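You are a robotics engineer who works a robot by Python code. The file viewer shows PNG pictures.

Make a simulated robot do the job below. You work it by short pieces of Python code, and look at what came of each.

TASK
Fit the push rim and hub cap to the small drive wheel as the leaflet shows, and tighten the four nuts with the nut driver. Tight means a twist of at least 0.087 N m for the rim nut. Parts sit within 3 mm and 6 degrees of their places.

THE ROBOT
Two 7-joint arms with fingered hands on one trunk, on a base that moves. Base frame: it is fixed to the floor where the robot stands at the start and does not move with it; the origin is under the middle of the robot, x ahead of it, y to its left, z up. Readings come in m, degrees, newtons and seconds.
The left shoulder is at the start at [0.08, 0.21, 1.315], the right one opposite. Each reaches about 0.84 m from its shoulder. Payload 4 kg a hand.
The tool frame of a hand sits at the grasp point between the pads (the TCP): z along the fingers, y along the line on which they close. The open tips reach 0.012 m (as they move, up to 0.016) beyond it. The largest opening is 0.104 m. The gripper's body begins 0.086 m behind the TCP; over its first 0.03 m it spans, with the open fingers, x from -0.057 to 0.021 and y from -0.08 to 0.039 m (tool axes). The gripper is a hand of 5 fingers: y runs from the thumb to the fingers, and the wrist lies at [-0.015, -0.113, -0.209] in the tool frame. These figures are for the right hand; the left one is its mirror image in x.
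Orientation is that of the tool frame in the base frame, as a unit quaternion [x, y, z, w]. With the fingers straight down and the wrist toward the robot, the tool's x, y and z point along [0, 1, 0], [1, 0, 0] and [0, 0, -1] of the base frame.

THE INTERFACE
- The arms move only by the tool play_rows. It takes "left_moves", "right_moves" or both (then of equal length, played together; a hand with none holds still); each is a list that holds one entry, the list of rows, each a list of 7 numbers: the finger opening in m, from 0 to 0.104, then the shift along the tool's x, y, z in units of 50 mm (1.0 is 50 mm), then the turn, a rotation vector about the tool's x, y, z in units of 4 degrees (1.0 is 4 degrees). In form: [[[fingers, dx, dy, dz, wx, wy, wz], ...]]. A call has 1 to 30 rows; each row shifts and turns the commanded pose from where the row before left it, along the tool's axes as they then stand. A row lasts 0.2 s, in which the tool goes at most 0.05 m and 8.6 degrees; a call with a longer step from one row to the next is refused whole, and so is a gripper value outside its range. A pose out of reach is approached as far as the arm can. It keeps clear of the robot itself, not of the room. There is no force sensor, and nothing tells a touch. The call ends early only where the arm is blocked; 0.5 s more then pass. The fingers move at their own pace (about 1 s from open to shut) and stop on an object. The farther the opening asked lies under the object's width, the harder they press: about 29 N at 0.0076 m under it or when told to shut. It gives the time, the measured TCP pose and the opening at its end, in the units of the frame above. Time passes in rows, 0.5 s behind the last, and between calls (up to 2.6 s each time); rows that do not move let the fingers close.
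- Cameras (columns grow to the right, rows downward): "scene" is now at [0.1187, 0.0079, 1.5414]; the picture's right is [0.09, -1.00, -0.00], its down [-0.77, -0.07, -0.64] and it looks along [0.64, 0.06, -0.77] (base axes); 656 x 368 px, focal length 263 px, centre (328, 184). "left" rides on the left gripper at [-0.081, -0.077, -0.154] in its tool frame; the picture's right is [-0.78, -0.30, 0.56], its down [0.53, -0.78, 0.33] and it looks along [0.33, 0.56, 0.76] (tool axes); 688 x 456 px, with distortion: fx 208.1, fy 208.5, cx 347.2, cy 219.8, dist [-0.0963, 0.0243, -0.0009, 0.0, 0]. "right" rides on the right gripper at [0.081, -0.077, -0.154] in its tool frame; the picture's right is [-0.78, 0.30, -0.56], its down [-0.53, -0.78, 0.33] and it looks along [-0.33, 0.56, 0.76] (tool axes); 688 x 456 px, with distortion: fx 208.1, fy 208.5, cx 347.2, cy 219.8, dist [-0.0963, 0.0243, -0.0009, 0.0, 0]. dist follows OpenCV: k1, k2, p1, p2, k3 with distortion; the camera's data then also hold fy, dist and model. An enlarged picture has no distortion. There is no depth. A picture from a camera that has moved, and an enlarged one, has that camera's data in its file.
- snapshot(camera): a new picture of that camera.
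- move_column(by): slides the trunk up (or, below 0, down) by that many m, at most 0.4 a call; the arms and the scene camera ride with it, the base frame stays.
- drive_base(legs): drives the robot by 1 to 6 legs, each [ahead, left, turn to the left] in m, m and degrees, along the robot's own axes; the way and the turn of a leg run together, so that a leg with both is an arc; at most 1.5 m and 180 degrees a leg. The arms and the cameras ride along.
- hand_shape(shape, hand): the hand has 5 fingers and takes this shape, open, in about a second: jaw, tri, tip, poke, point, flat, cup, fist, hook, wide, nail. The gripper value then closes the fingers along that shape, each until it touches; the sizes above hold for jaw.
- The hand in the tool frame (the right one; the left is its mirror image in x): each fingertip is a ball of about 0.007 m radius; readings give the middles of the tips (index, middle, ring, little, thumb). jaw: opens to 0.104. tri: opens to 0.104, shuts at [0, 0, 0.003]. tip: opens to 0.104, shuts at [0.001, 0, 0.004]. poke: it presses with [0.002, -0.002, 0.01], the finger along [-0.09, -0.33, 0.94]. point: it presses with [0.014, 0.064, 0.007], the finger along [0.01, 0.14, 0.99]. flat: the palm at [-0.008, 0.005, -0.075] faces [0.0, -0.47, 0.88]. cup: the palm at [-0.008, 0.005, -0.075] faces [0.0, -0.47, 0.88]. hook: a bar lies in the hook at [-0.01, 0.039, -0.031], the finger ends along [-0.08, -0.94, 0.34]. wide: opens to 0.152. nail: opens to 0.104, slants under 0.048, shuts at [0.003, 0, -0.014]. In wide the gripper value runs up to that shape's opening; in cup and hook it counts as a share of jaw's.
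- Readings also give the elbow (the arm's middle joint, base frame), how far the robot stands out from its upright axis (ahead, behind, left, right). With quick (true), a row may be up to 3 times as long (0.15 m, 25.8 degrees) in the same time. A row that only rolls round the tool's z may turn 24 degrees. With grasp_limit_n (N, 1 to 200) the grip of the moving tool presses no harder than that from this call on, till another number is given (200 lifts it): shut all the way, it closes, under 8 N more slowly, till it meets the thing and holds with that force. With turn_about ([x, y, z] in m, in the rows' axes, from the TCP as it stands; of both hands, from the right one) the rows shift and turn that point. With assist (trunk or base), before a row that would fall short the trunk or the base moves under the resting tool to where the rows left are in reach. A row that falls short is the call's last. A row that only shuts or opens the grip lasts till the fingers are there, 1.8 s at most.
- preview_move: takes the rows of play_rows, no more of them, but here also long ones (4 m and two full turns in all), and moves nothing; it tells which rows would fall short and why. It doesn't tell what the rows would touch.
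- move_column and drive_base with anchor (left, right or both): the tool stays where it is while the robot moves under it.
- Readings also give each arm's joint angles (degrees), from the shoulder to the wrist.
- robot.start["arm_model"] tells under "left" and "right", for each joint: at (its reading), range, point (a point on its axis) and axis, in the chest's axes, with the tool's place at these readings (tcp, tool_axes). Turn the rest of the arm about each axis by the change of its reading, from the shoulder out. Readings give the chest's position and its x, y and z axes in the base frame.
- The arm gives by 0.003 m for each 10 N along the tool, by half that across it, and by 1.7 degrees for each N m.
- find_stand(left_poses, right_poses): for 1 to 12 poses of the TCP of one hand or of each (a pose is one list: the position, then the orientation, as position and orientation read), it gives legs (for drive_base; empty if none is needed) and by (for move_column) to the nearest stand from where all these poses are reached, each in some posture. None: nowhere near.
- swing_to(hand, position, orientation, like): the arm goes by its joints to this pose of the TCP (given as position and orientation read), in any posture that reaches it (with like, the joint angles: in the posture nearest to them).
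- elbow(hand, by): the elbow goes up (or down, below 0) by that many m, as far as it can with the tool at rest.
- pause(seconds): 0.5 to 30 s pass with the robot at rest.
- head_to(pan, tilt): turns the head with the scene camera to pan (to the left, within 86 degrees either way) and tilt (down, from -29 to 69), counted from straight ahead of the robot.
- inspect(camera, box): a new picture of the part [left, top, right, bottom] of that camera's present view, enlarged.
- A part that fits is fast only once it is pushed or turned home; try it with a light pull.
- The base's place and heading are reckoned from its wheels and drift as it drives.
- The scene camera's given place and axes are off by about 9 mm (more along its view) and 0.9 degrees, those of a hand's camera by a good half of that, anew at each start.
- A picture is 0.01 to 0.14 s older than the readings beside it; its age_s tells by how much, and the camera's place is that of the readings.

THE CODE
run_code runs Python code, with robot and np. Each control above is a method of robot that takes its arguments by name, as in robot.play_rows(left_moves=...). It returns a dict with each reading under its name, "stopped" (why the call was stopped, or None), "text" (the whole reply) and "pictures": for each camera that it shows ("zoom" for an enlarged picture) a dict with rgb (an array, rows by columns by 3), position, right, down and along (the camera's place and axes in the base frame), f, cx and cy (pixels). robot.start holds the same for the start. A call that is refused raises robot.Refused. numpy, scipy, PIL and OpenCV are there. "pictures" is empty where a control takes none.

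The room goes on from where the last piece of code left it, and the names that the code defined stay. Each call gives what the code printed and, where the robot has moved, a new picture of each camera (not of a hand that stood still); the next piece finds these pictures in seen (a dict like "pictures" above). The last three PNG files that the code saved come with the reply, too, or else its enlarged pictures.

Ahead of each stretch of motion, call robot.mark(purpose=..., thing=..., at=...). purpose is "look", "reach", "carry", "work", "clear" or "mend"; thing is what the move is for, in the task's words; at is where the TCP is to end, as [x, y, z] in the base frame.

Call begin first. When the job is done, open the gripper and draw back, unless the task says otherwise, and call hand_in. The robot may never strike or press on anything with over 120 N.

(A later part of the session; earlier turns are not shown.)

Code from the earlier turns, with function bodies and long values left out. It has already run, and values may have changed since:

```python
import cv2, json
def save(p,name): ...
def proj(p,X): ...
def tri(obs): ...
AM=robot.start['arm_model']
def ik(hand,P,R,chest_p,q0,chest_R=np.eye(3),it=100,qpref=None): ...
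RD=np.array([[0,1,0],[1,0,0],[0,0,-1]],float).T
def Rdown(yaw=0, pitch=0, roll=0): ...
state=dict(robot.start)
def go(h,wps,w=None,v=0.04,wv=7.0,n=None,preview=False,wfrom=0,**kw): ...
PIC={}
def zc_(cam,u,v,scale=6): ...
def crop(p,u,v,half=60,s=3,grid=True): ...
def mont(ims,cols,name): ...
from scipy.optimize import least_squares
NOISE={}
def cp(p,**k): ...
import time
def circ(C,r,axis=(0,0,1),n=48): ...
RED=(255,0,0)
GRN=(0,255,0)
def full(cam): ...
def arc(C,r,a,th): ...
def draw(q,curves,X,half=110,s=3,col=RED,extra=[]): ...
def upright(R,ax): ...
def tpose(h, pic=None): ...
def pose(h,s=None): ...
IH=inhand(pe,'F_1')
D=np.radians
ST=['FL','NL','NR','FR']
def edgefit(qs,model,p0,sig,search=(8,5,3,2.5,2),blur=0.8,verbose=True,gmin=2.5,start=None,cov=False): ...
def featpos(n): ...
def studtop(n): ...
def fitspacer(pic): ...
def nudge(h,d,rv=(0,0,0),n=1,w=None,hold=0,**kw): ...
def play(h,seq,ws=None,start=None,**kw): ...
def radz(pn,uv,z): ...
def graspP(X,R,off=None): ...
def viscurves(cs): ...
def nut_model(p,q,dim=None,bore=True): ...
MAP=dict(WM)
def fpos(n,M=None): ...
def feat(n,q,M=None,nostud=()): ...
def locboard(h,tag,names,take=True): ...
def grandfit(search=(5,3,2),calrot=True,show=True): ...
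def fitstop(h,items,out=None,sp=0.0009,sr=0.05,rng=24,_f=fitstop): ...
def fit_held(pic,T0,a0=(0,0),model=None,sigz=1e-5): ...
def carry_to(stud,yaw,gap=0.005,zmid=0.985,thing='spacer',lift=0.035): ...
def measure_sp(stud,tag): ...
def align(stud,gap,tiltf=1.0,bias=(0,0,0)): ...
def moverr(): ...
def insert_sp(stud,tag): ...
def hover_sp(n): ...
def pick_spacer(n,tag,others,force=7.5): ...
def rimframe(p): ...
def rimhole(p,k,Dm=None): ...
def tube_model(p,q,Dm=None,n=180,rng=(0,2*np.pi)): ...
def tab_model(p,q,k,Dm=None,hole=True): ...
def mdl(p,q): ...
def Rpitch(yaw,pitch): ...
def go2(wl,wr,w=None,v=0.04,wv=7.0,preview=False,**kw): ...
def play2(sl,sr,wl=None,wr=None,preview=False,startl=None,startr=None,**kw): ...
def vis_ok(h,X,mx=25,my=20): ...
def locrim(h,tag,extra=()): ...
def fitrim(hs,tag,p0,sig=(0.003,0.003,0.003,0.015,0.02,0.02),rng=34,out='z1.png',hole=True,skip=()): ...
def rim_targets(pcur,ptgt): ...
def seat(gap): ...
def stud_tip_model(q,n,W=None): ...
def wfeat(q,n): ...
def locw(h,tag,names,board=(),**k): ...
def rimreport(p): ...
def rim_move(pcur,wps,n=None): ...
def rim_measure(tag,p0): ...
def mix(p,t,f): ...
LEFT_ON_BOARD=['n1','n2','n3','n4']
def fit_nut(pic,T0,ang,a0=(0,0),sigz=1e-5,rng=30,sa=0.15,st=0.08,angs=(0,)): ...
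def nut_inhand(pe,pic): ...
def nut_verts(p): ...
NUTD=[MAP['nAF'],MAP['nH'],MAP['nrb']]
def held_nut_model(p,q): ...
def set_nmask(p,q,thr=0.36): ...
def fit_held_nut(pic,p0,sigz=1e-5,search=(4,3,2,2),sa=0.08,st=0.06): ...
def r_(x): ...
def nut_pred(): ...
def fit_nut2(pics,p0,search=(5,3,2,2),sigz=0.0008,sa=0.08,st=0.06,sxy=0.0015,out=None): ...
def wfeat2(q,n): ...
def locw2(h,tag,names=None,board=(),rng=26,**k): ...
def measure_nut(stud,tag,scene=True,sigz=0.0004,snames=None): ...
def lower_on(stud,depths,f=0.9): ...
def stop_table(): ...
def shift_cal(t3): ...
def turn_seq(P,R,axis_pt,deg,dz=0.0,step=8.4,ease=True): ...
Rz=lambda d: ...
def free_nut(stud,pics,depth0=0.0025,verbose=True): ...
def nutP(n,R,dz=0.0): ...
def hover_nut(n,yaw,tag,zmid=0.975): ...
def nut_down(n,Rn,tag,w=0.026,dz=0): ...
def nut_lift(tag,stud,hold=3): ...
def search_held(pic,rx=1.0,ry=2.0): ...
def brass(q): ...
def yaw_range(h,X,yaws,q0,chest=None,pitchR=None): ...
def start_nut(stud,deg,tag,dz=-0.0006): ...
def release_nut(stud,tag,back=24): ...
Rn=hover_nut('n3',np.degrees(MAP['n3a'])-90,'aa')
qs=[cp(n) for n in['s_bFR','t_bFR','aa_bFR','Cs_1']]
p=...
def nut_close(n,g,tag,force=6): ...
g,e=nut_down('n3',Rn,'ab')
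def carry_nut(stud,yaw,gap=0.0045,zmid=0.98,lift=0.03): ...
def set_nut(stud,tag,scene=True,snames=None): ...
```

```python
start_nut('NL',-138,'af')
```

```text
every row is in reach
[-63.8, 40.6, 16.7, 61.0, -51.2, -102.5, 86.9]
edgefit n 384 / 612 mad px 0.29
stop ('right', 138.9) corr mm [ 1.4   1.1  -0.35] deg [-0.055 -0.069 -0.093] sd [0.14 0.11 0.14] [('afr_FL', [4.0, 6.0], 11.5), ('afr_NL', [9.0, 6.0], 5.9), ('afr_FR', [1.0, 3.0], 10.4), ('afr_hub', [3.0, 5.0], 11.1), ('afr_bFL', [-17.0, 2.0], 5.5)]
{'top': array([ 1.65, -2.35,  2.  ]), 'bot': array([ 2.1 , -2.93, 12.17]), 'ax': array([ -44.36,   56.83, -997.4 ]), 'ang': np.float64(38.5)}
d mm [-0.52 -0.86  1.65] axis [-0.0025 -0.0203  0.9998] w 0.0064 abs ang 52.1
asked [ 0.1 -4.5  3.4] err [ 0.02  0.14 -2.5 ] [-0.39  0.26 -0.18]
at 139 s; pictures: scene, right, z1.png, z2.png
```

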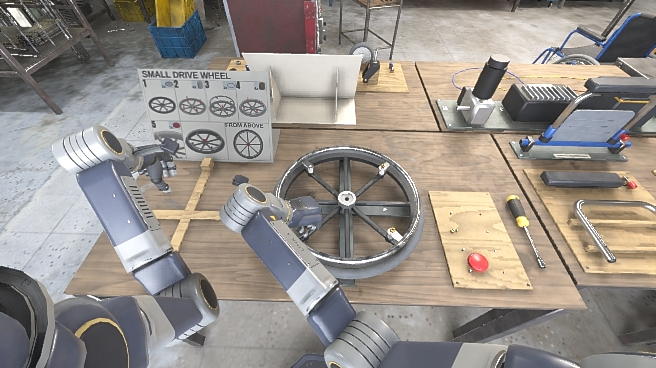

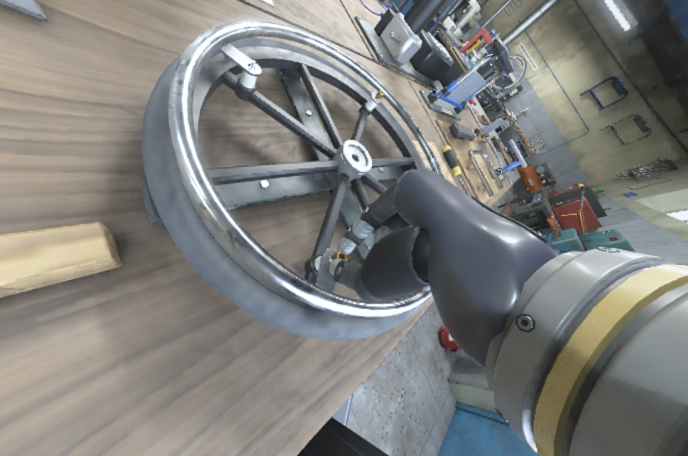

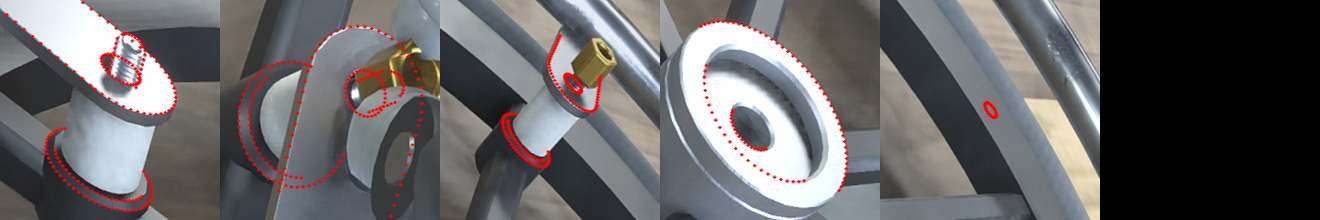

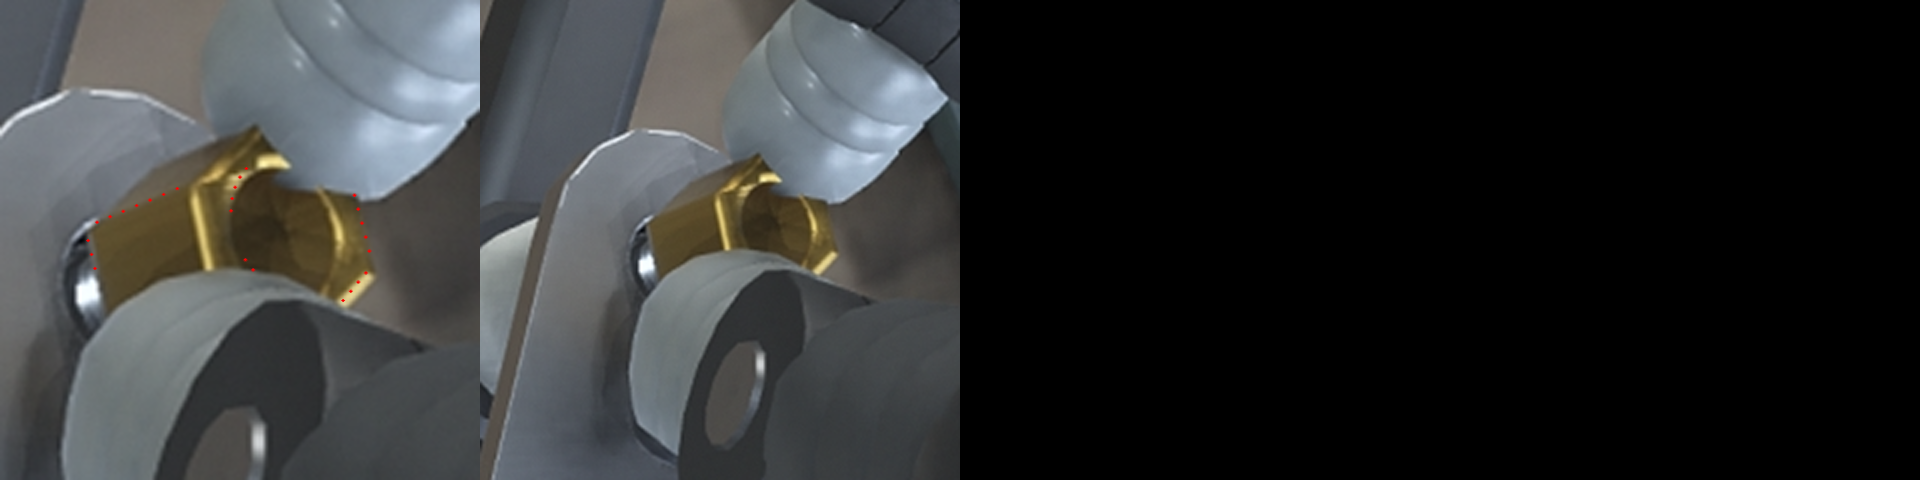

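```python
p=release_nut('NL','ag')
Rn=hover_nut('n2',np.degrees(MAP['n2a'])-30,'ah',zmid=0.985)
i2=locw2('scene','ah',['hub','FL','NL','NR','FR']);p,ims=free_nut('NL',['ahs_NL'])
mont([PIC[n]['rgb'] for n in['g_drv','aa_drv','Ws_drv1','Ws_drv2']],2,'z2.png')
```

```text
edgefit n 320 / 476 mad px 0.28
stop ('right', 140.3) corr mm [ 1.11  1.82 -0.18] deg [-0.043 -0.047 -0.081] sd [0.16 0.14 0.22] [('agr_FL', [3.0, 5.0], 11.8), ('agr_NL', [8.0, 6.0], 7.1), ('agr_FR', [2.0, 4.0], 11.6)]
NL depth mm 3.18 ang 49.5 off [0.13 0.07] tilt [-0.    -0.001] score 12.5
right at [ 0.7018 -0.2041  0.8922] err mm [ 2.5647 -1.1619 -1.9547] deg [ 0.39  0.05 -0.19] w 0.0279 rows 14 t 143.6
edgefit n 124 / 188 mad px 0.49
stop ('right', 143.6) corr mm [-0.4   1.36  0.26] deg [ 0.051 -0.039 -0.017] sd [0.16 0.13 0.17] [('ah_n2', [8.0, 0.0], 10.7), ('ah_bFL', [6.0, 4.0], 11.4), ('ah_bNR', [5.0, -4.0], 14.0)]
[ 2.2456  0.3132 20.2667] [-14.6, 14.7, 40.1, 90.7, -0.4, -66.0, -14.2]
edgefit n 472 / 712 mad px 0.27
stop ('scene', 143.6) corr mm [-0.59  0.3   0.4 ] deg [-0.003 -0.002 -0.03 ] sd [0.35 0.48 0.45] [('ahs_hub', [0.0, 1.0], 13.4), ('ahs_FL', [0.0, 0.0], 11.2), ('ahs_NL', [1.0, -1.0], 9.2), ('ahs_NR', [0.0, -1.0], 11.7), ('ahs_FR', [-1.0, 0.0], 11.5)]
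NL depth mm 2.47 ang 54.0 off [-0.01  0.04] tilt [-0. -0.] score 11.2
at 144 s; pictures: scene, right, z3.png, z1.png, z2.png
```

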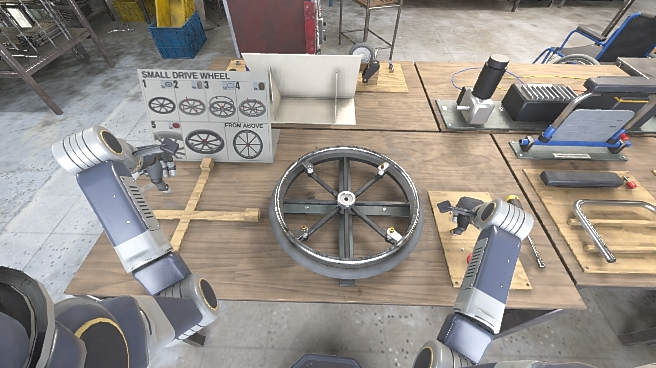

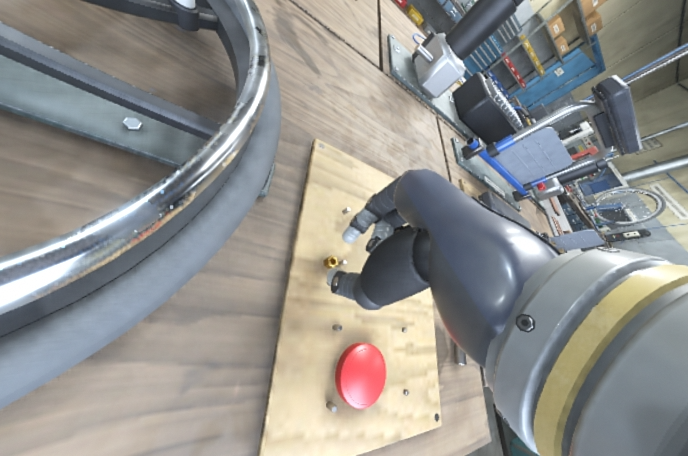

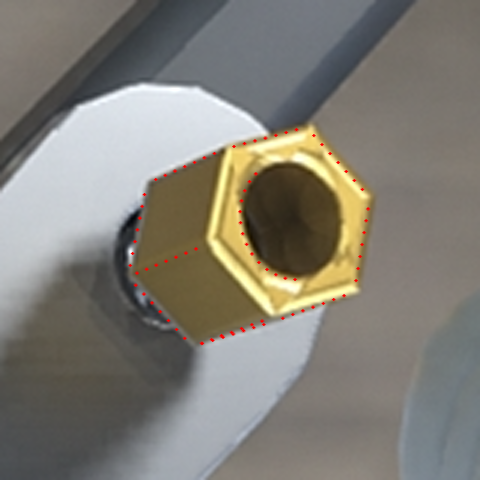

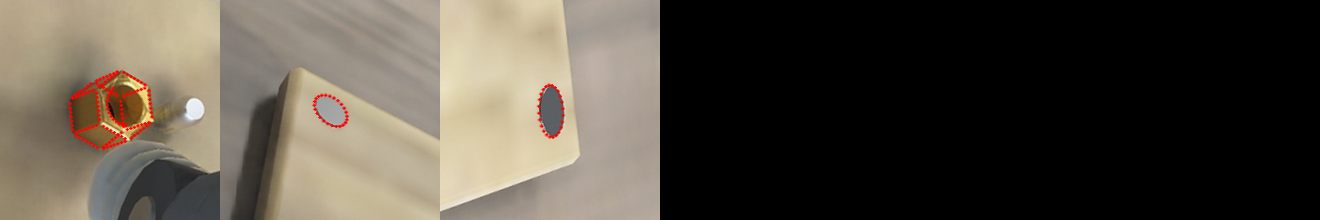

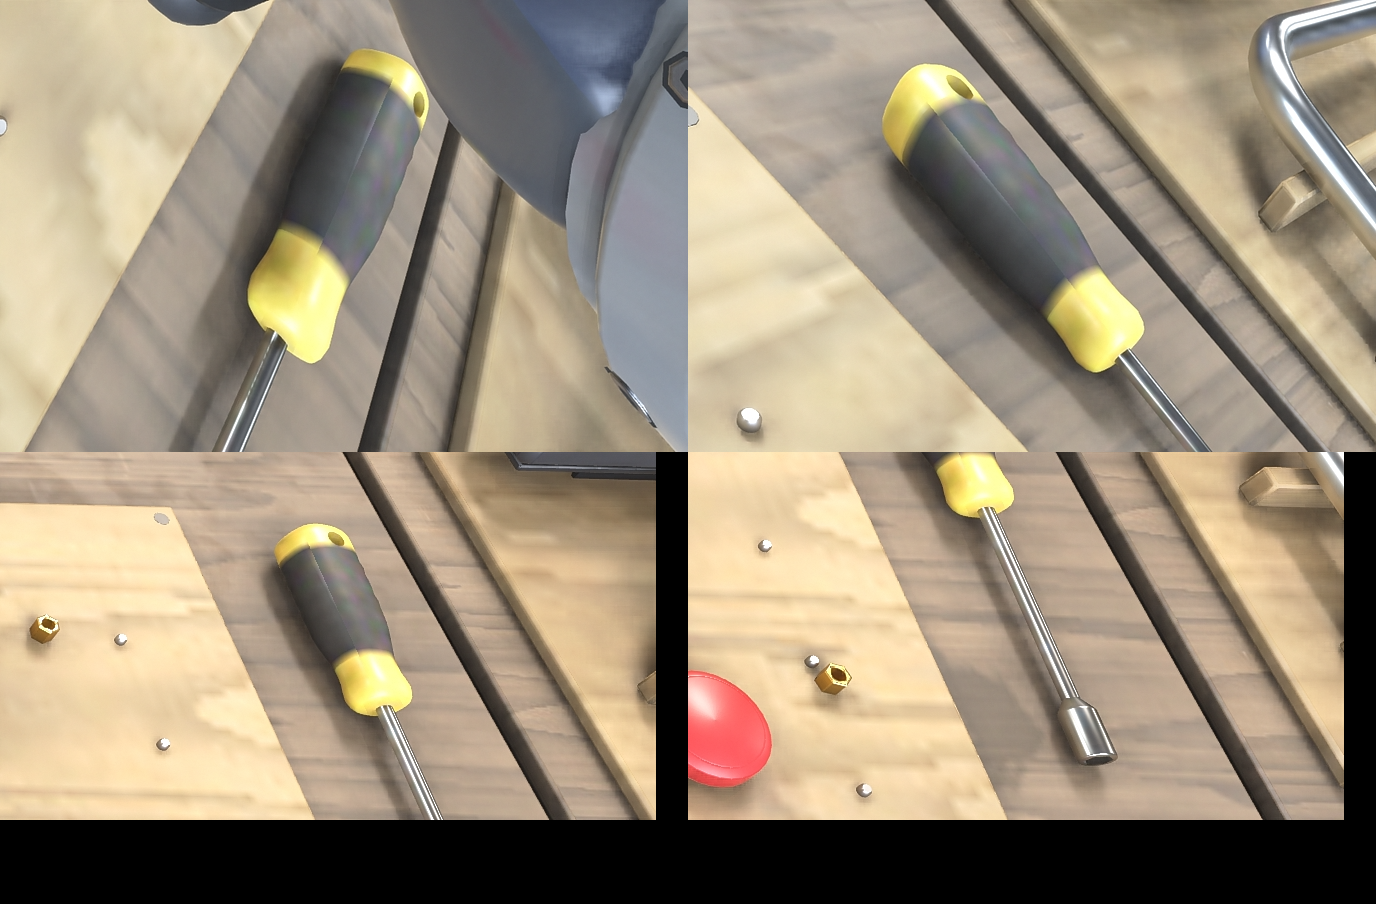

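```python
NOISE[('scene',60.6)]=NOISE[('scene',143.6)].copy()
print('junction',tri([(cp('g_drv'),281,331),(cp('aa_drv'),431,349),(cp('Ws_drv1'),383,253)]))
print('socket end',tri([(cp('Ws_drv2'),412,306),(cp('B_6'),548,155),(cp('A_board2'),640,315)]))
print('hole',tri([(cp('g_drv'),419,103),(cp('aa_drv'),271,88),(cp('Ws_drv1'),337,86)]))
print('table',tri([(cp('g_drv'),280,0),(cp('g_drv'),280,0)]) if 0 else '')
def rev_sil(A,u,prof,q,n=None):
    # silhouette of a body of revolution: A base point, u axis, prof list of (s,r) per straight piece
    out=[]
    for (s0,r0),(s1,r1),m in prof:
        s=np.linspace(s0,s1,m);r=np.linspace(r0,r1,m);c=A+np.outer(s,u);v=c-q['position'];vp=v-np.outer(v@u,u)
        e=np.cross(u,v);e/=np.linalg.norm(e,axis=1)[:,None]
        for sg in(-1,1):out.append((c+sg*r[:,None]*e,False,np.ones(m,bool)))
    return out
J=tri([(cp('g_drv'),281,331),(cp('aa_drv'),431,349),(cp('Ws_drv1'),383,253)])[0];E=tri([(cp('Ws_drv2'),412,306),(cp('B_6'),548,155),(cp('A_board2'),640,315)])[0]
u=(J-E)/np.linalg.norm(J-E);print(u,np.linalg.norm(J-E))
ims=[]
for pn in ['g_drv','aa_drv','Ws_drv1','Ws_drv2','B_6','T_drv']:
    q=cp(pn);im=q['rgb'].copy()
    for s in np.arange(0,0.26,0.01):
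        c=E+s*u;e=np.cross(u,c-q['position']);e/=np.linalg.norm(e)
        for r_ in(-0.015,-0.01,-0.005,0,0.005,0.01,0.015):
            w=proj(q,c+r_*e);cv2.circle(im,tuple(np.round(w).astype(int).tolist()),1,RED if round(s*100)%5 else GRN,-1)
    ims.append(im)
mont(ims,2,'z1.png')
```

```text
junction (array([ 0.7396, -0.4223,  0.8612]), [0.1, 0.3, 0.4])
socket end (array([ 0.6127, -0.4257,  0.8579]), [0.1, 0.5, 0.4])
hole (array([ 0.8299, -0.423 ,  0.8781]), [0.5, 0.3, 0.2])
table 
[0.9993 0.0269 0.0262] 0.12697892137649974
at 144 s; pictures: z1.png
```

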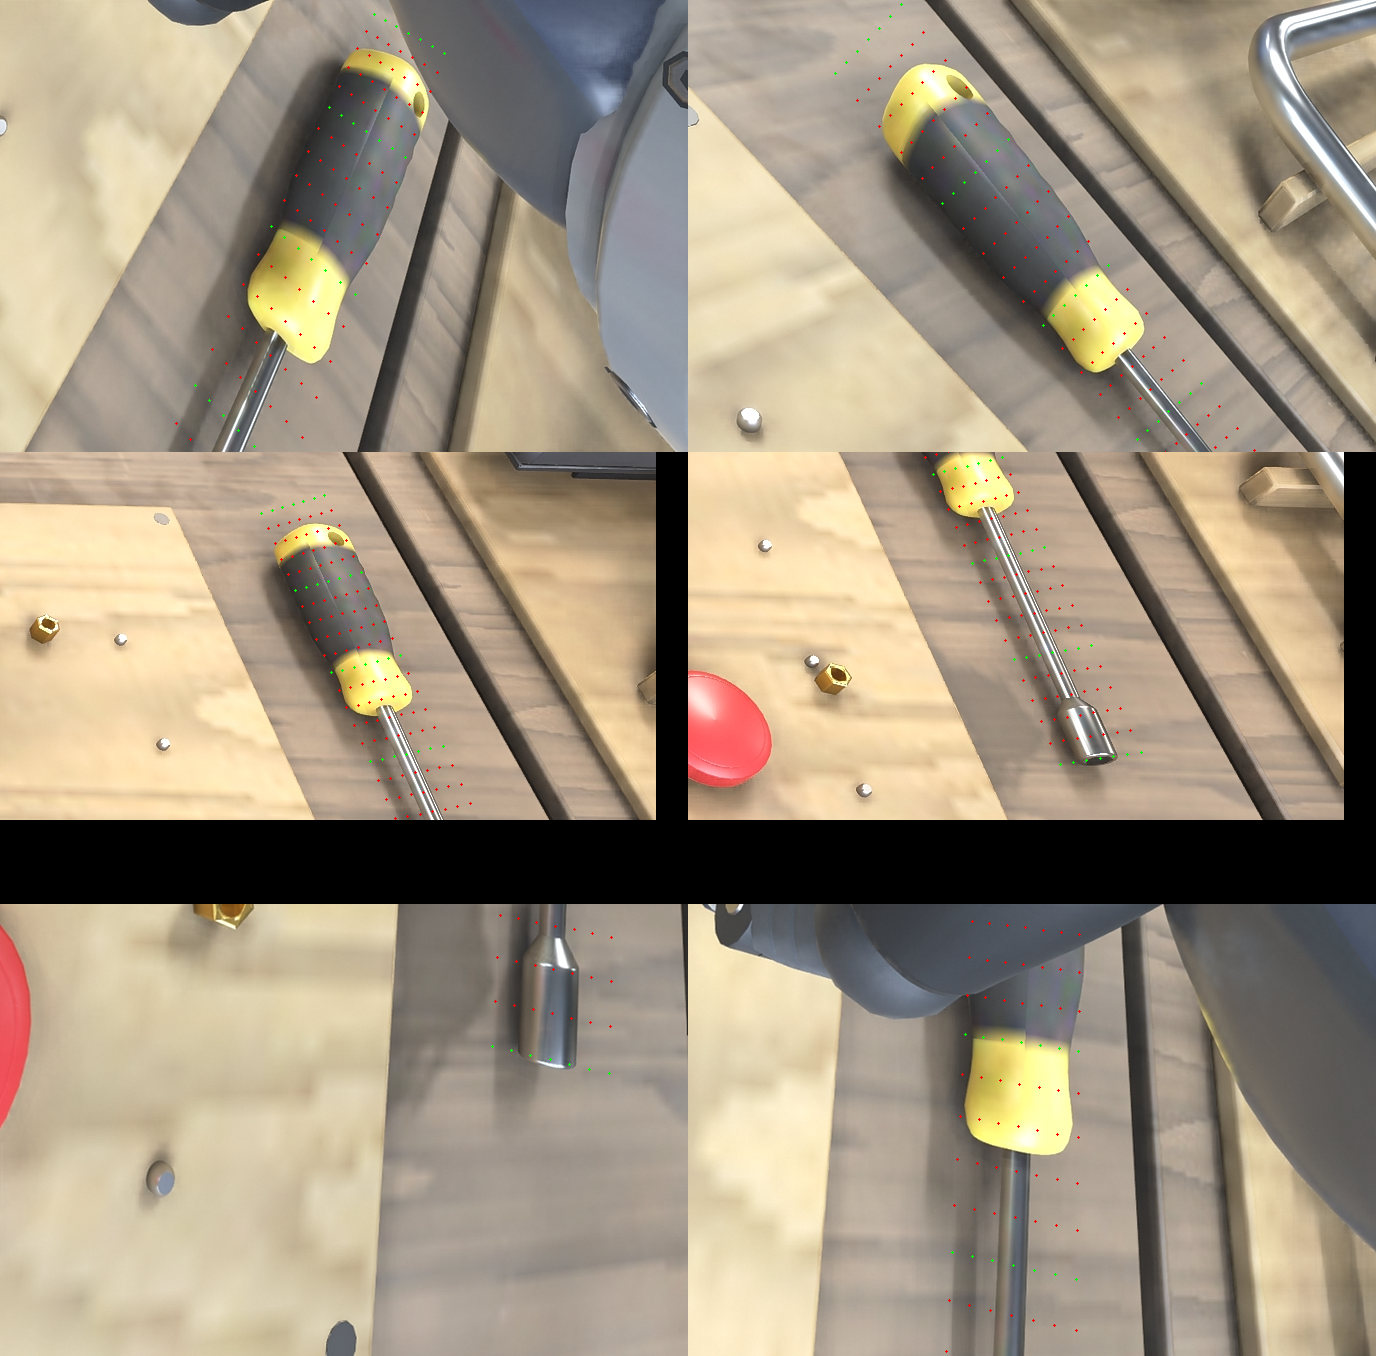

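```python
def best_ik(h,X,R,chest,seeds):
    best=None
    for q0 in seeds:
        q,e,a=ik(h,X,R,chest,q0,it=120)
        if e<0.001 and a<0.3:
            m=min(115-abs(q[5]),q[3]-5)
            if best is None or m>best[0]:best=(m,q)
    return best
def rng_top(h,X,chest):
    sh=chest+[0.0765,0.21 if h=='left' else -0.21,0];y0=int(round(np.degrees(np.arctan2(*(X-sh)[1::-1]))/10)*10)
    b=best_ik(h,X,Rdown(y0),chest,[[0,30,0,80,0,-80,0]])
    if b is None:return None
    out=[]
    for sgn in(1,-1):
        q=b[1];last=y0
        for y in range(y0+10*sgn,y0+170*sgn,10*sgn):
            q,e,a=ik(h,X,Rdown(y),chest,q,it=60)
            if e>0.001 or a>0.3 or q[3]<15 or abs(q[5])>112:break
            last=y
        out.append(last)
    return tuple(out)
t0=time.time()
for cz in(1.465,):
  for cx_,cy_ in[(0.1935,0.12),(0.1935,0.02),(0.24,0.02),(0.28,0.12),(0.28,0.02),(0.28,-0.06),(0.32,0.02),(0.14,0.02)]:
    ch=np.array([cx_,cy_,cz]);print(ch,{s:rng_top('left',np.r_[studtop(s)[:2],1.139],ch) for s in ST})
for ch in [(0.28,0.12,1.315),(0.28,0.02,1.315),(0.32,0.02,1.315),(0.1935,0.12,1.21),(0.28,0.02,1.22)]:print(ch,'right FL start',rng_top('right',studtop('FL')+[0,0,0.011],np.array(ch)))
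print(time.time()-t0)
```

```text
[0.1935 0.12   1.465 ] {'FL': (70, -70), 'NL': (40, -90), 'NR': (50, -150), 'FR': (-10, -30)}
[0.1935 0.02   1.465 ] {'FL': (80, -70), 'NL': (60, -70), 'NR': (40, -140), 'FR': (30, -60)}
[0.24  0.02  1.465] {'FL': (100, -90), 'NL': (50, -60), 'NR': (30, -130), 'FR': (50, -80)}
[0.28  0.12  1.465] {'FL': (110, -120), 'NL': (30, -80), 'NR': (20, -160), 'FR': (40, -90)}
[0.28  0.02  1.465] {'FL': (110, -110), 'NL': (50, -50), 'NR': (20, -120), 'FR': (70, -100)}
[ 0.28  -0.06   1.465] {'FL': (130, -100), 'NL': (70, -40), 'NR': (20, -90), 'FR': (90, -110)}
[0.32  0.02  1.465] {'FL': (80, -100), 'NL': (50, -50), 'NR': (10, -120), 'FR': (90, -120)}
[0.14  0.02  1.465] {'FL': (50, -40), 'NL': (70, -80), 'NR': (60, -150), 'FR': (-20, -20)}
(0.28, 0.12, 1.315) right FL start (90, -40)
(0.28, 0.02, 1.315) right FL start (60, 0)
(0.32, 0.02, 1.315) right FL start (80, -20)
(0.1935, 0.12, 1.21) right FL start (50, -10)
(0.28, 0.02, 1.22) right FL start (80, -10)
0.9105210304260254
at 144 s; pictures: none, as the robot has not moved
```

```python
import inspect as _i
robot.mark(purpose='reach',thing='nut',at=nutP('n2',Rn).tolist())
g,e=nut_down('n2',Rn,'ai')
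```

```text
edgefit n 118 / 188 mad px 0.42
stop ('right', 144.4) corr mm [ 0.26 -0.43 -0.05] deg [-0.006 -0.008 -0.003] sd [0.14 0.12 0.16] [('ai_n2', [-2.0, 1.0], 7.7), ('ai_bFL', [-2.0, -1.0], 10.8), ('ai_bNR', [-2.0, 2.0], 14.0)]
err [-1.4853 -0.2197  0.0634] nut top in tool [0.3386 1.3919 2.5666]
at 144 s; pictures: scene, right, z1.png, z2.png
```

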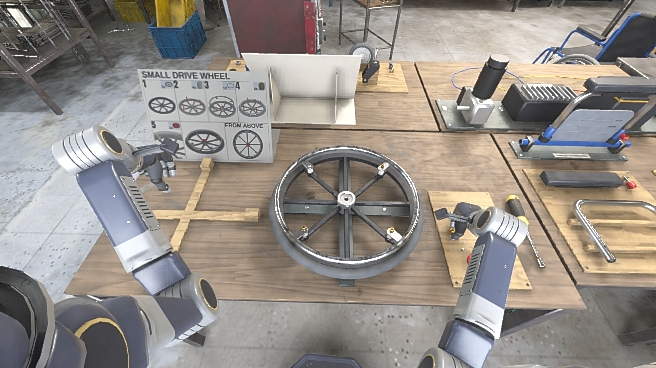

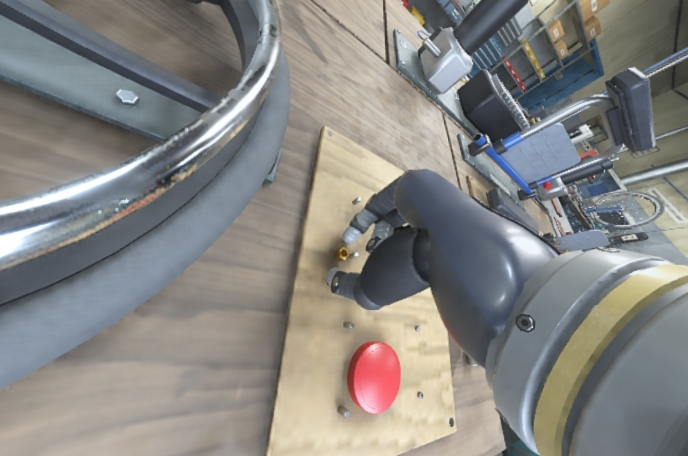

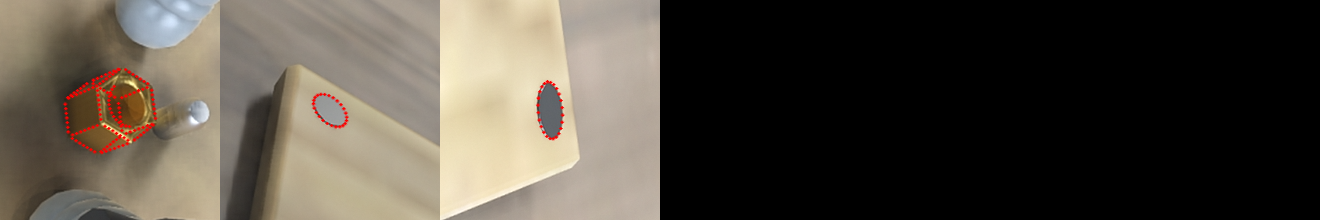

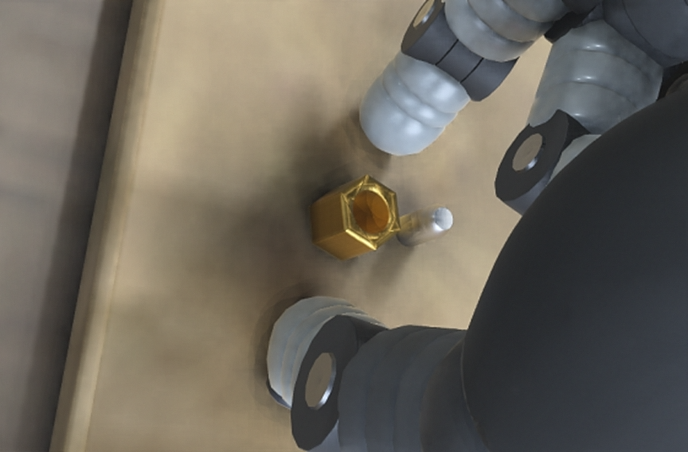

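```python
PIC['ai_cap']=zc_('right',374,377,5)
nut_close('n2',g,'aj')
save(PIC['ai_cap'],'z2.png')
```

```text
0.0157 [0.001, 0.0114, 0.0032] [0.001, -0.0112, 0.0018]
edgefit n 48 / 48 mad px 0.48
stop ('right', 145.8) corr mm [-0.64  1.05 -0.09] deg [ 0.018 -0.003 -0.018] sd [0.28 0.2  0.17] [('aj_bFL', [5.0, 0.0], 11.2), ('aj_bNR', [4.0, -7.0], 13.8)]
{'top': array([-0.42,  0.49,  1.62]), 'bot': array([-0.4 ,  0.47, 11.82]), 'ax': array([   -1.43,     1.76, -1000.  ]), 'ang': np.float64(29.7)}
edgefit n 39 / 140 mad px 0.28
edgefit n 38 / 140 mad px 0.27
{'top': array([0.01, 0.74, 1.61]), 'bot': array([-0.48,  0.09, 11.78]), 'ax': array([  48.37,   63.09, -996.83]), 'ang': np.float64(27.0)}
moved [0.3317 0.3645 0.0009]
at 146 s; pictures: scene, right, z3.png, z2.png
```

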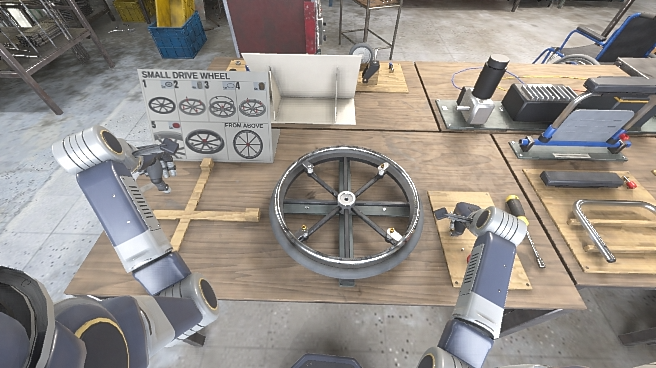

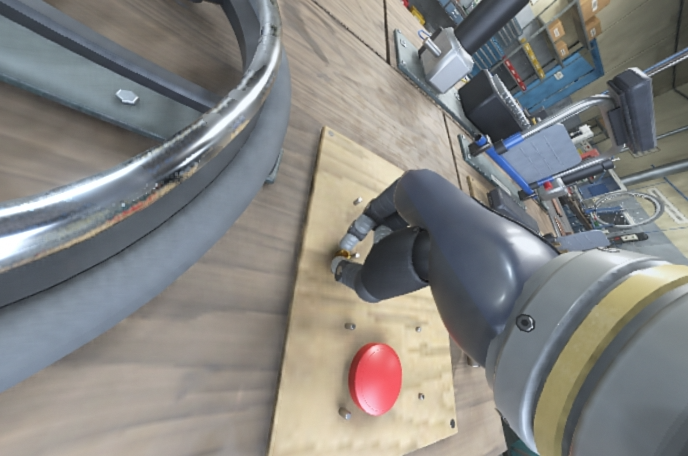

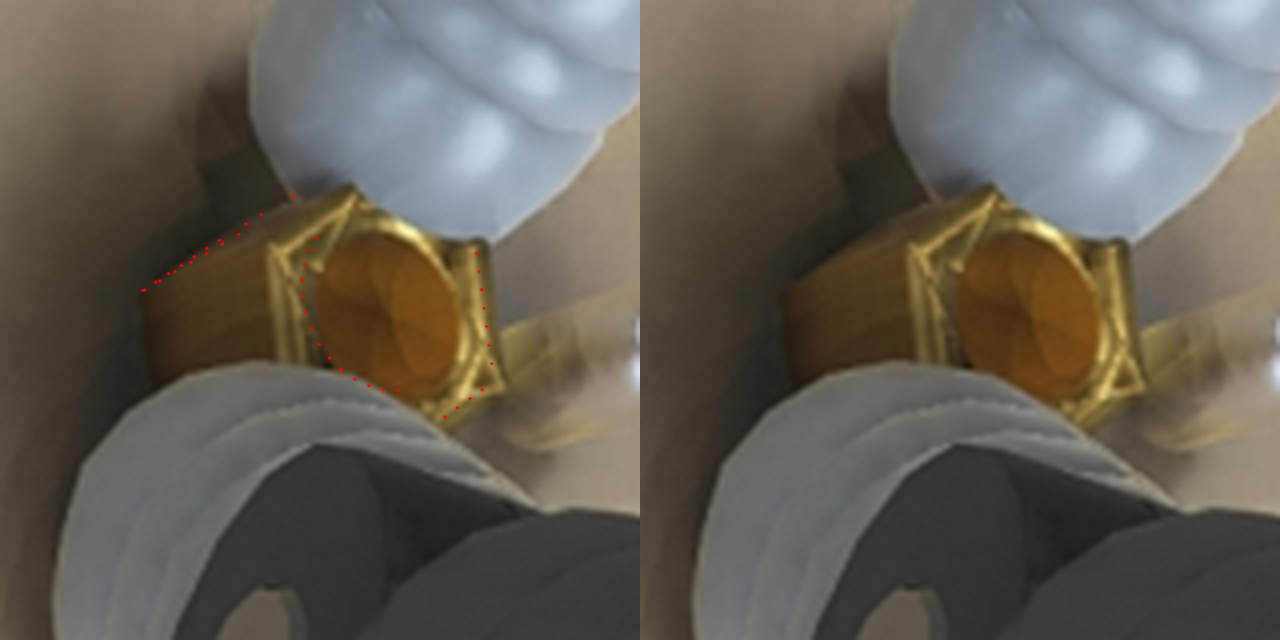

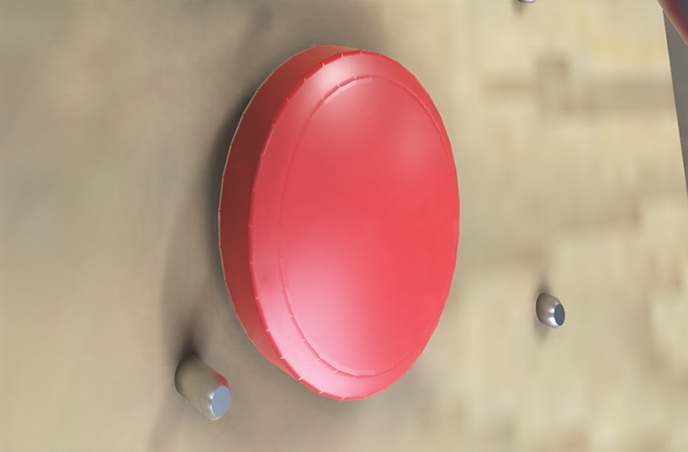

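```python
nut_lift('ak','FL',hold=4)
```

```text
edgefit n 48 / 48 mad px 0.35
stop ('right', 147.6) corr mm [-0.2   1.72 -0.54] deg [ 0.026 -0.002 -0.001] sd [0.29 0.22 0.17] [('ak_bFL', [8.0, 1.0], 11.5), ('ak_bNR', [8.0, -2.0], 14.0)]
[ 0.2329 -0.646  21.9734] 0.0126 [0.001, 0.0114, 0.0032] [0.0005, -0.0091, 0.0018]
edgefit n 30 / 140 mad px 0.51
edgefit n 30 / 140 mad px 0.49
{'top': array([0.36, 0.38, 1.61]), 'bot': array([-0.58, -0.36, 11.74]), 'ax': array([  91.93,   72.09, -993.15]), 'ang': np.float64(26.9)}
at 148 s; pictures: scene, right, z3.png
```

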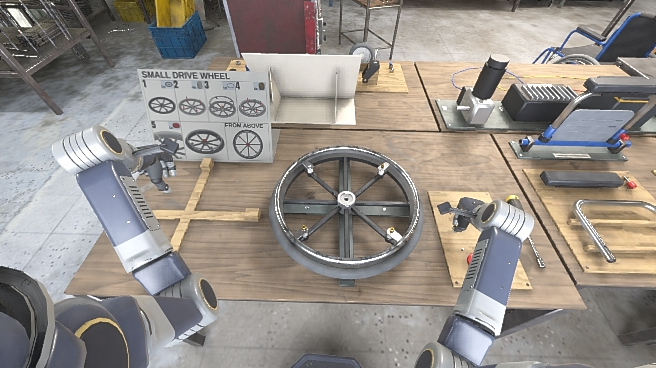

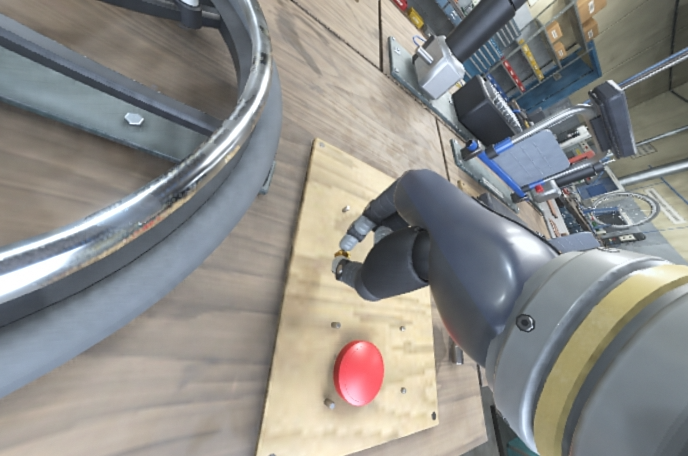

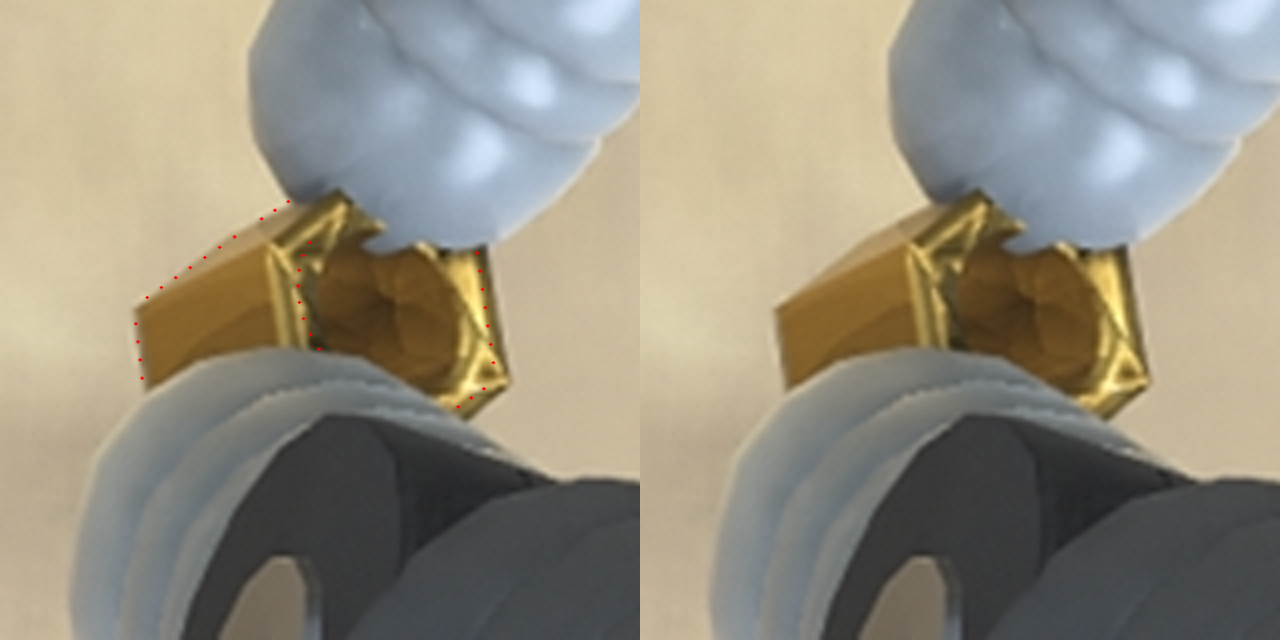

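```python
ims=[crop(PIC[k],360,215,80,3,True) for k in ['i_1','j_1','v_1','w_1','ac_1','ad_1','aj_1','ak_1']]
mont(ims,4,'z1.png')
```

```text
at 148 s; pictures: z1.png
```

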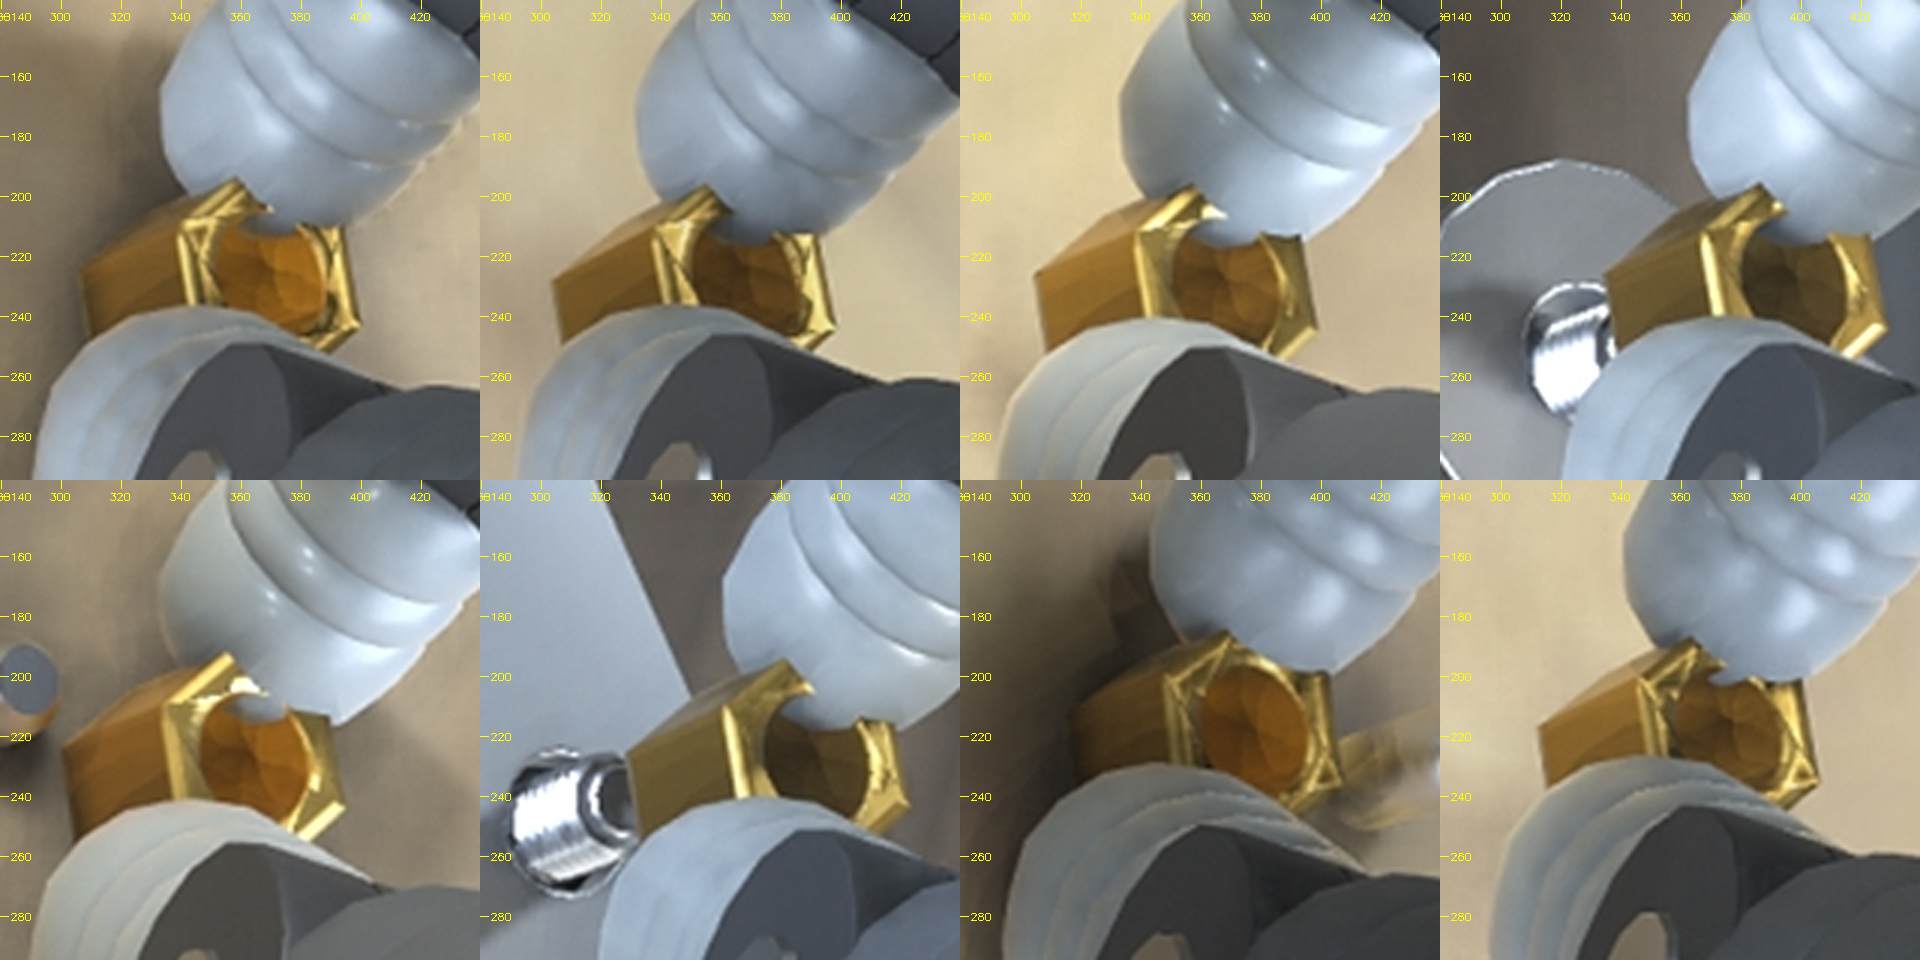

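```python
q=cp('ak_1');P,R=pose('right')
def nutcorn(p):
    af,Hn,rb=NUTD;T=np.array(p[:3]);a=np.array([p[4],p[5],1.]);a/=np.linalg.norm(a)
    rc=af/np.cos(np.pi/6);th=p[3]+np.arange(6)*np.pi/3;ch=0.0004
    return arc(T-ch*a,rc,a,th),arc(T-(Hn-ch)*a,rc,a,th)
p0=nut_pred();p0[4:]=0;p0[:3]=P+R@np.array([0,0.002,0.0016]);p0[3]=D(30)+np.arctan2(R[1,1],R[0,1])
t,b=nutcorn(p0);print(proj(q,t).round(1),proj(q,b).round(1))
obs_t=[(346.3,202),(364.5,187),(400.5,200.5),(406,236)];obs_b=[(312.5,216.5)]
```

```text
[[372.  170.1]
 [347.  188.7]
 [351.7 226.6]
 [381.8 244.8]
 [406.1 225.1]
 [401.  188.3]] [[339.5 184.4]
 [314.8 202.5]
 [319.  239.2]
 [348.3 256.5]
 [372.3 237.4]
 [367.7 201.8]]
at 148 s; pictures: none, as the robot has not moved
```

```python
def ptfit(pic,obs_t,obs_b,it=(1,0,5,4),ib=(1,),z0=0.0016):
    q=cp(pic);P,R=tpose('right',pic)
    p0=np.r_[P+R@np.array([0,0,z0]),D(30)+np.arctan2(R[1,1],R[0,1]),0,0];sig=np.array([.002,.002,.0005,.1,.08,.08])
    def r(x):
        t,b=nutcorn(p0+x*sig);return np.r_[(proj(q,t[list(it)])-obs_t).ravel(),(proj(q,b[list(ib)])-obs_b).ravel(),x]
    s=least_squares(r,np.zeros(6));p=p0+s.x*sig;a=np.r_[p[4:],1];print(pic,'top',(R.T@(p[:3]-P)*1000).round(2),'ax',(R.T@a).round(3),'ang',np.degrees(p[3]-np.arctan2(R[1,1],R[0,1])).round(1),s.fun.round(1));return p
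pe=ptfit('ak_1',obs_t,obs_b)
ptfit('j_1',[(338,210),(356,196),(392,212),(398,244)],[(304,227.5)])
ptfit('v_1',[(337.5,211),(358,196),(392.5,213),(399,243.5)],[(304.5,226)])
q=cp('ak_1');mont([draw(q,viscurves(nut_model(pe,q)),pe[:3]-[0,0,0.004],half=80,s=5)],1,'z1.png')
```

```text
ak_1 top [-0.55 -0.    1.71] ax [ 0.008  0.012 -1.   ] ang 32.6 [-1.7  1.7  4.3 -3.6 -1.9 -0.5 -0.7  1.   0.1  1.3 -0.1 -0.3 -0.2  0.5  0.1  0.1]
j_1 top [ 0.15 -1.8   1.93] ax [ 0.02   0.076 -1.   ] ang 31.0 [-1.7  1.5  4.4 -3.7 -1.7 -2.2 -0.7  2.5 -0.2  1.6 -0.8 -0.3 -0.7  0.2  0.7  0.7]
v_1 top [ 0.08 -1.9   1.89] ax [ 0.018  0.033 -1.   ] ang 31.3 [-0.9  1.4  3.2 -3.4 -1.3 -3.1 -1.3  3.4  0.3  1.7 -0.5  0.8 -0.6  0.2  0.4 -0.2]
at 148 s; pictures: z1.png
```

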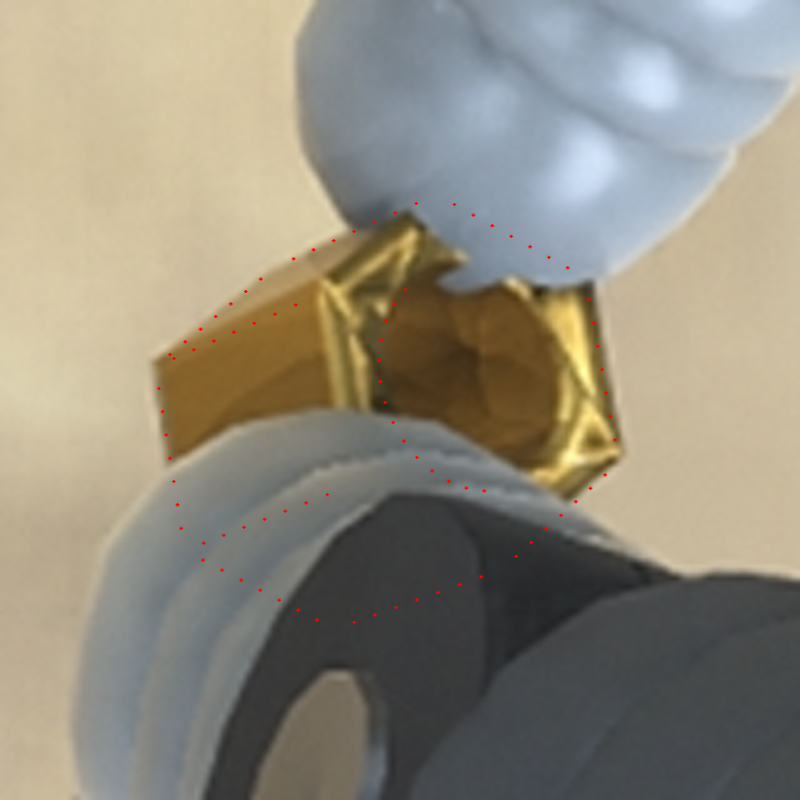

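```python
pe2,ims=fit_nut2(['ak_1'],pe,search=(2,2),sigz=0.0003,st=0.04);nut_inhand(pe2,'ak_1')
print(state['stands out'],state['robot x, y, heading'],state['chest position'],state['right_joint angles'],state['left_joint angles'])
print(AM['right']['range']);print(np.round(AM['right']['axis'],2));print(np.round(AM['right']['point'],3))
print(RD)
seeds=[state['right_joint angles'],[0,-30,0,80,0,-80,0],[0,-30,40,80,0,-80,0],[0,-50,-40,80,40,-80,40],[0,-20,40,80,-60,-80,-60]]
for ch in [(0.28,0.12,1.315),(0.28,0.12,1.22),(0.28,0.05,1.315),(0.25,0.08,1.315)]:
    ch=np.array(ch);out=[]
    for s in (0.10,0.15):
        X=np.array([0.6127,-0.4257,0.8579])+s*np.array([0.9993,0.0269,0.0262])+[0,0,0.003]
        for pitch in (0,15):
            b=best_ik('right',X,Rdown(-88.5,pitch),ch,seeds);out.append((s,pitch,None if b is None else b[1].round().tolist()))
    print(ch,out)
mont(ims,1,'z1.png')
```

```text
{'top': array([-0.5 ,  0.22,  1.68]), 'bot': array([-0.61, -0.02, 11.88]), 'ax': array([  11.53,   24.19, -999.64]), 'ang': np.float64(29.8)}
[0.55, 0.27, 0.504, 0.39] [0.1938, 0.1147, 0.1] [0.1937, 0.1186, 1.3154] [-14.4, 14.1, 39.5, 91.3, -0.2, -66.0, -14.6] [25.0, 29.9, 12.3, 97.1, 4.7, -90.6, -16.2]
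[[-107.0, 107.0], [-66.0, 124.0], [-147.0, 147.0], [2.0, 147.0], [-164.0, 164.0], [-115.0, 115.0], [-172.0, 172.0]]
[[ 0.    0.   -1.  ]
 [-0.18 -0.98 -0.  ]
 [ 0.45 -0.08 -0.89]
 [-0.08 -1.    0.06]
 [ 0.48  0.01  0.88]
 [ 0.01 -1.    0.01]
 [ 0.61  0.   -0.8 ]]
[[ 0.076 -0.21   0.07 ]
 [ 0.076 -0.21   0.   ]
 [ 0.117 -0.218 -0.08 ]
 [ 0.195 -0.235 -0.275]
 [ 0.224 -0.231 -0.181]
 [ 0.321 -0.229 -0.002]
 [ 0.363 -0.229 -0.058]]
[[ 0.  1.  0.]
 [ 1.  0.  0.]
 [ 0.  0. -1.]]
[0.28  0.12  1.315] [(0.1, 0, [-2.0, 35.0, 60.0, 69.0, -54.0, -60.0, 43.0]), (0.1, 15, [-7.0, 25.0, 51.0, 70.0, -65.0, -56.0, 65.0]), (0.15, 0, [7.0, 38.0, 45.0, 58.0, -55.0, -62.0, 53.0]), (0.15, 15, [-1.0, 33.0, 47.0, 58.0, -72.0, -56.0, 70.0])]
[0.28 0.12 1.22] [(0.1, 0, [-3.0, 41.0, 58.0, 81.0, -55.0, -72.0, 33.0]), (0.1, 15, [-8.0, 29.0, 49.0, 84.0, -60.0, -66.0, 49.0]), (0.15, 0, [0.0, 47.0, 54.0, 70.0, -60.0, -71.0, 40.0]), (0.15, 15, [-4.0, 37.0, 46.0, 73.0, -67.0, -65.0, 54.0])]
[0.28  0.05  1.315] [(0.1, 0, [-19.0, 29.0, 64.0, 78.0, -54.0, -66.0, 51.0]), (0.1, 15, [-24.0, 20.0, 56.0, 76.0, -65.0, -64.0, 72.0]), (0.15, 0, [-9.0, 34.0, 52.0, 66.0, -57.0, -67.0, 58.0]), (0.15, 15, [-17.0, 30.0, 53.0, 64.0, -73.0, -62.0, 75.0])]
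[0.25  0.08  1.315] [(0.1, 0, [-6.0, 34.0, 55.0, 68.0, -56.0, -64.0, 52.0]), (0.1, 15, [-17.0, 30.0, 60.0, 67.0, -74.0, -56.0, 69.0]), (0.15, 0, [0.0, 41.0, 48.0, 55.0, -61.0, -64.0, 59.0]), (0.15, 15, [-9.0, 38.0, 55.0, 54.0, -82.0, -57.0, 76.0])]
at 148 s; pictures: z1.png
```

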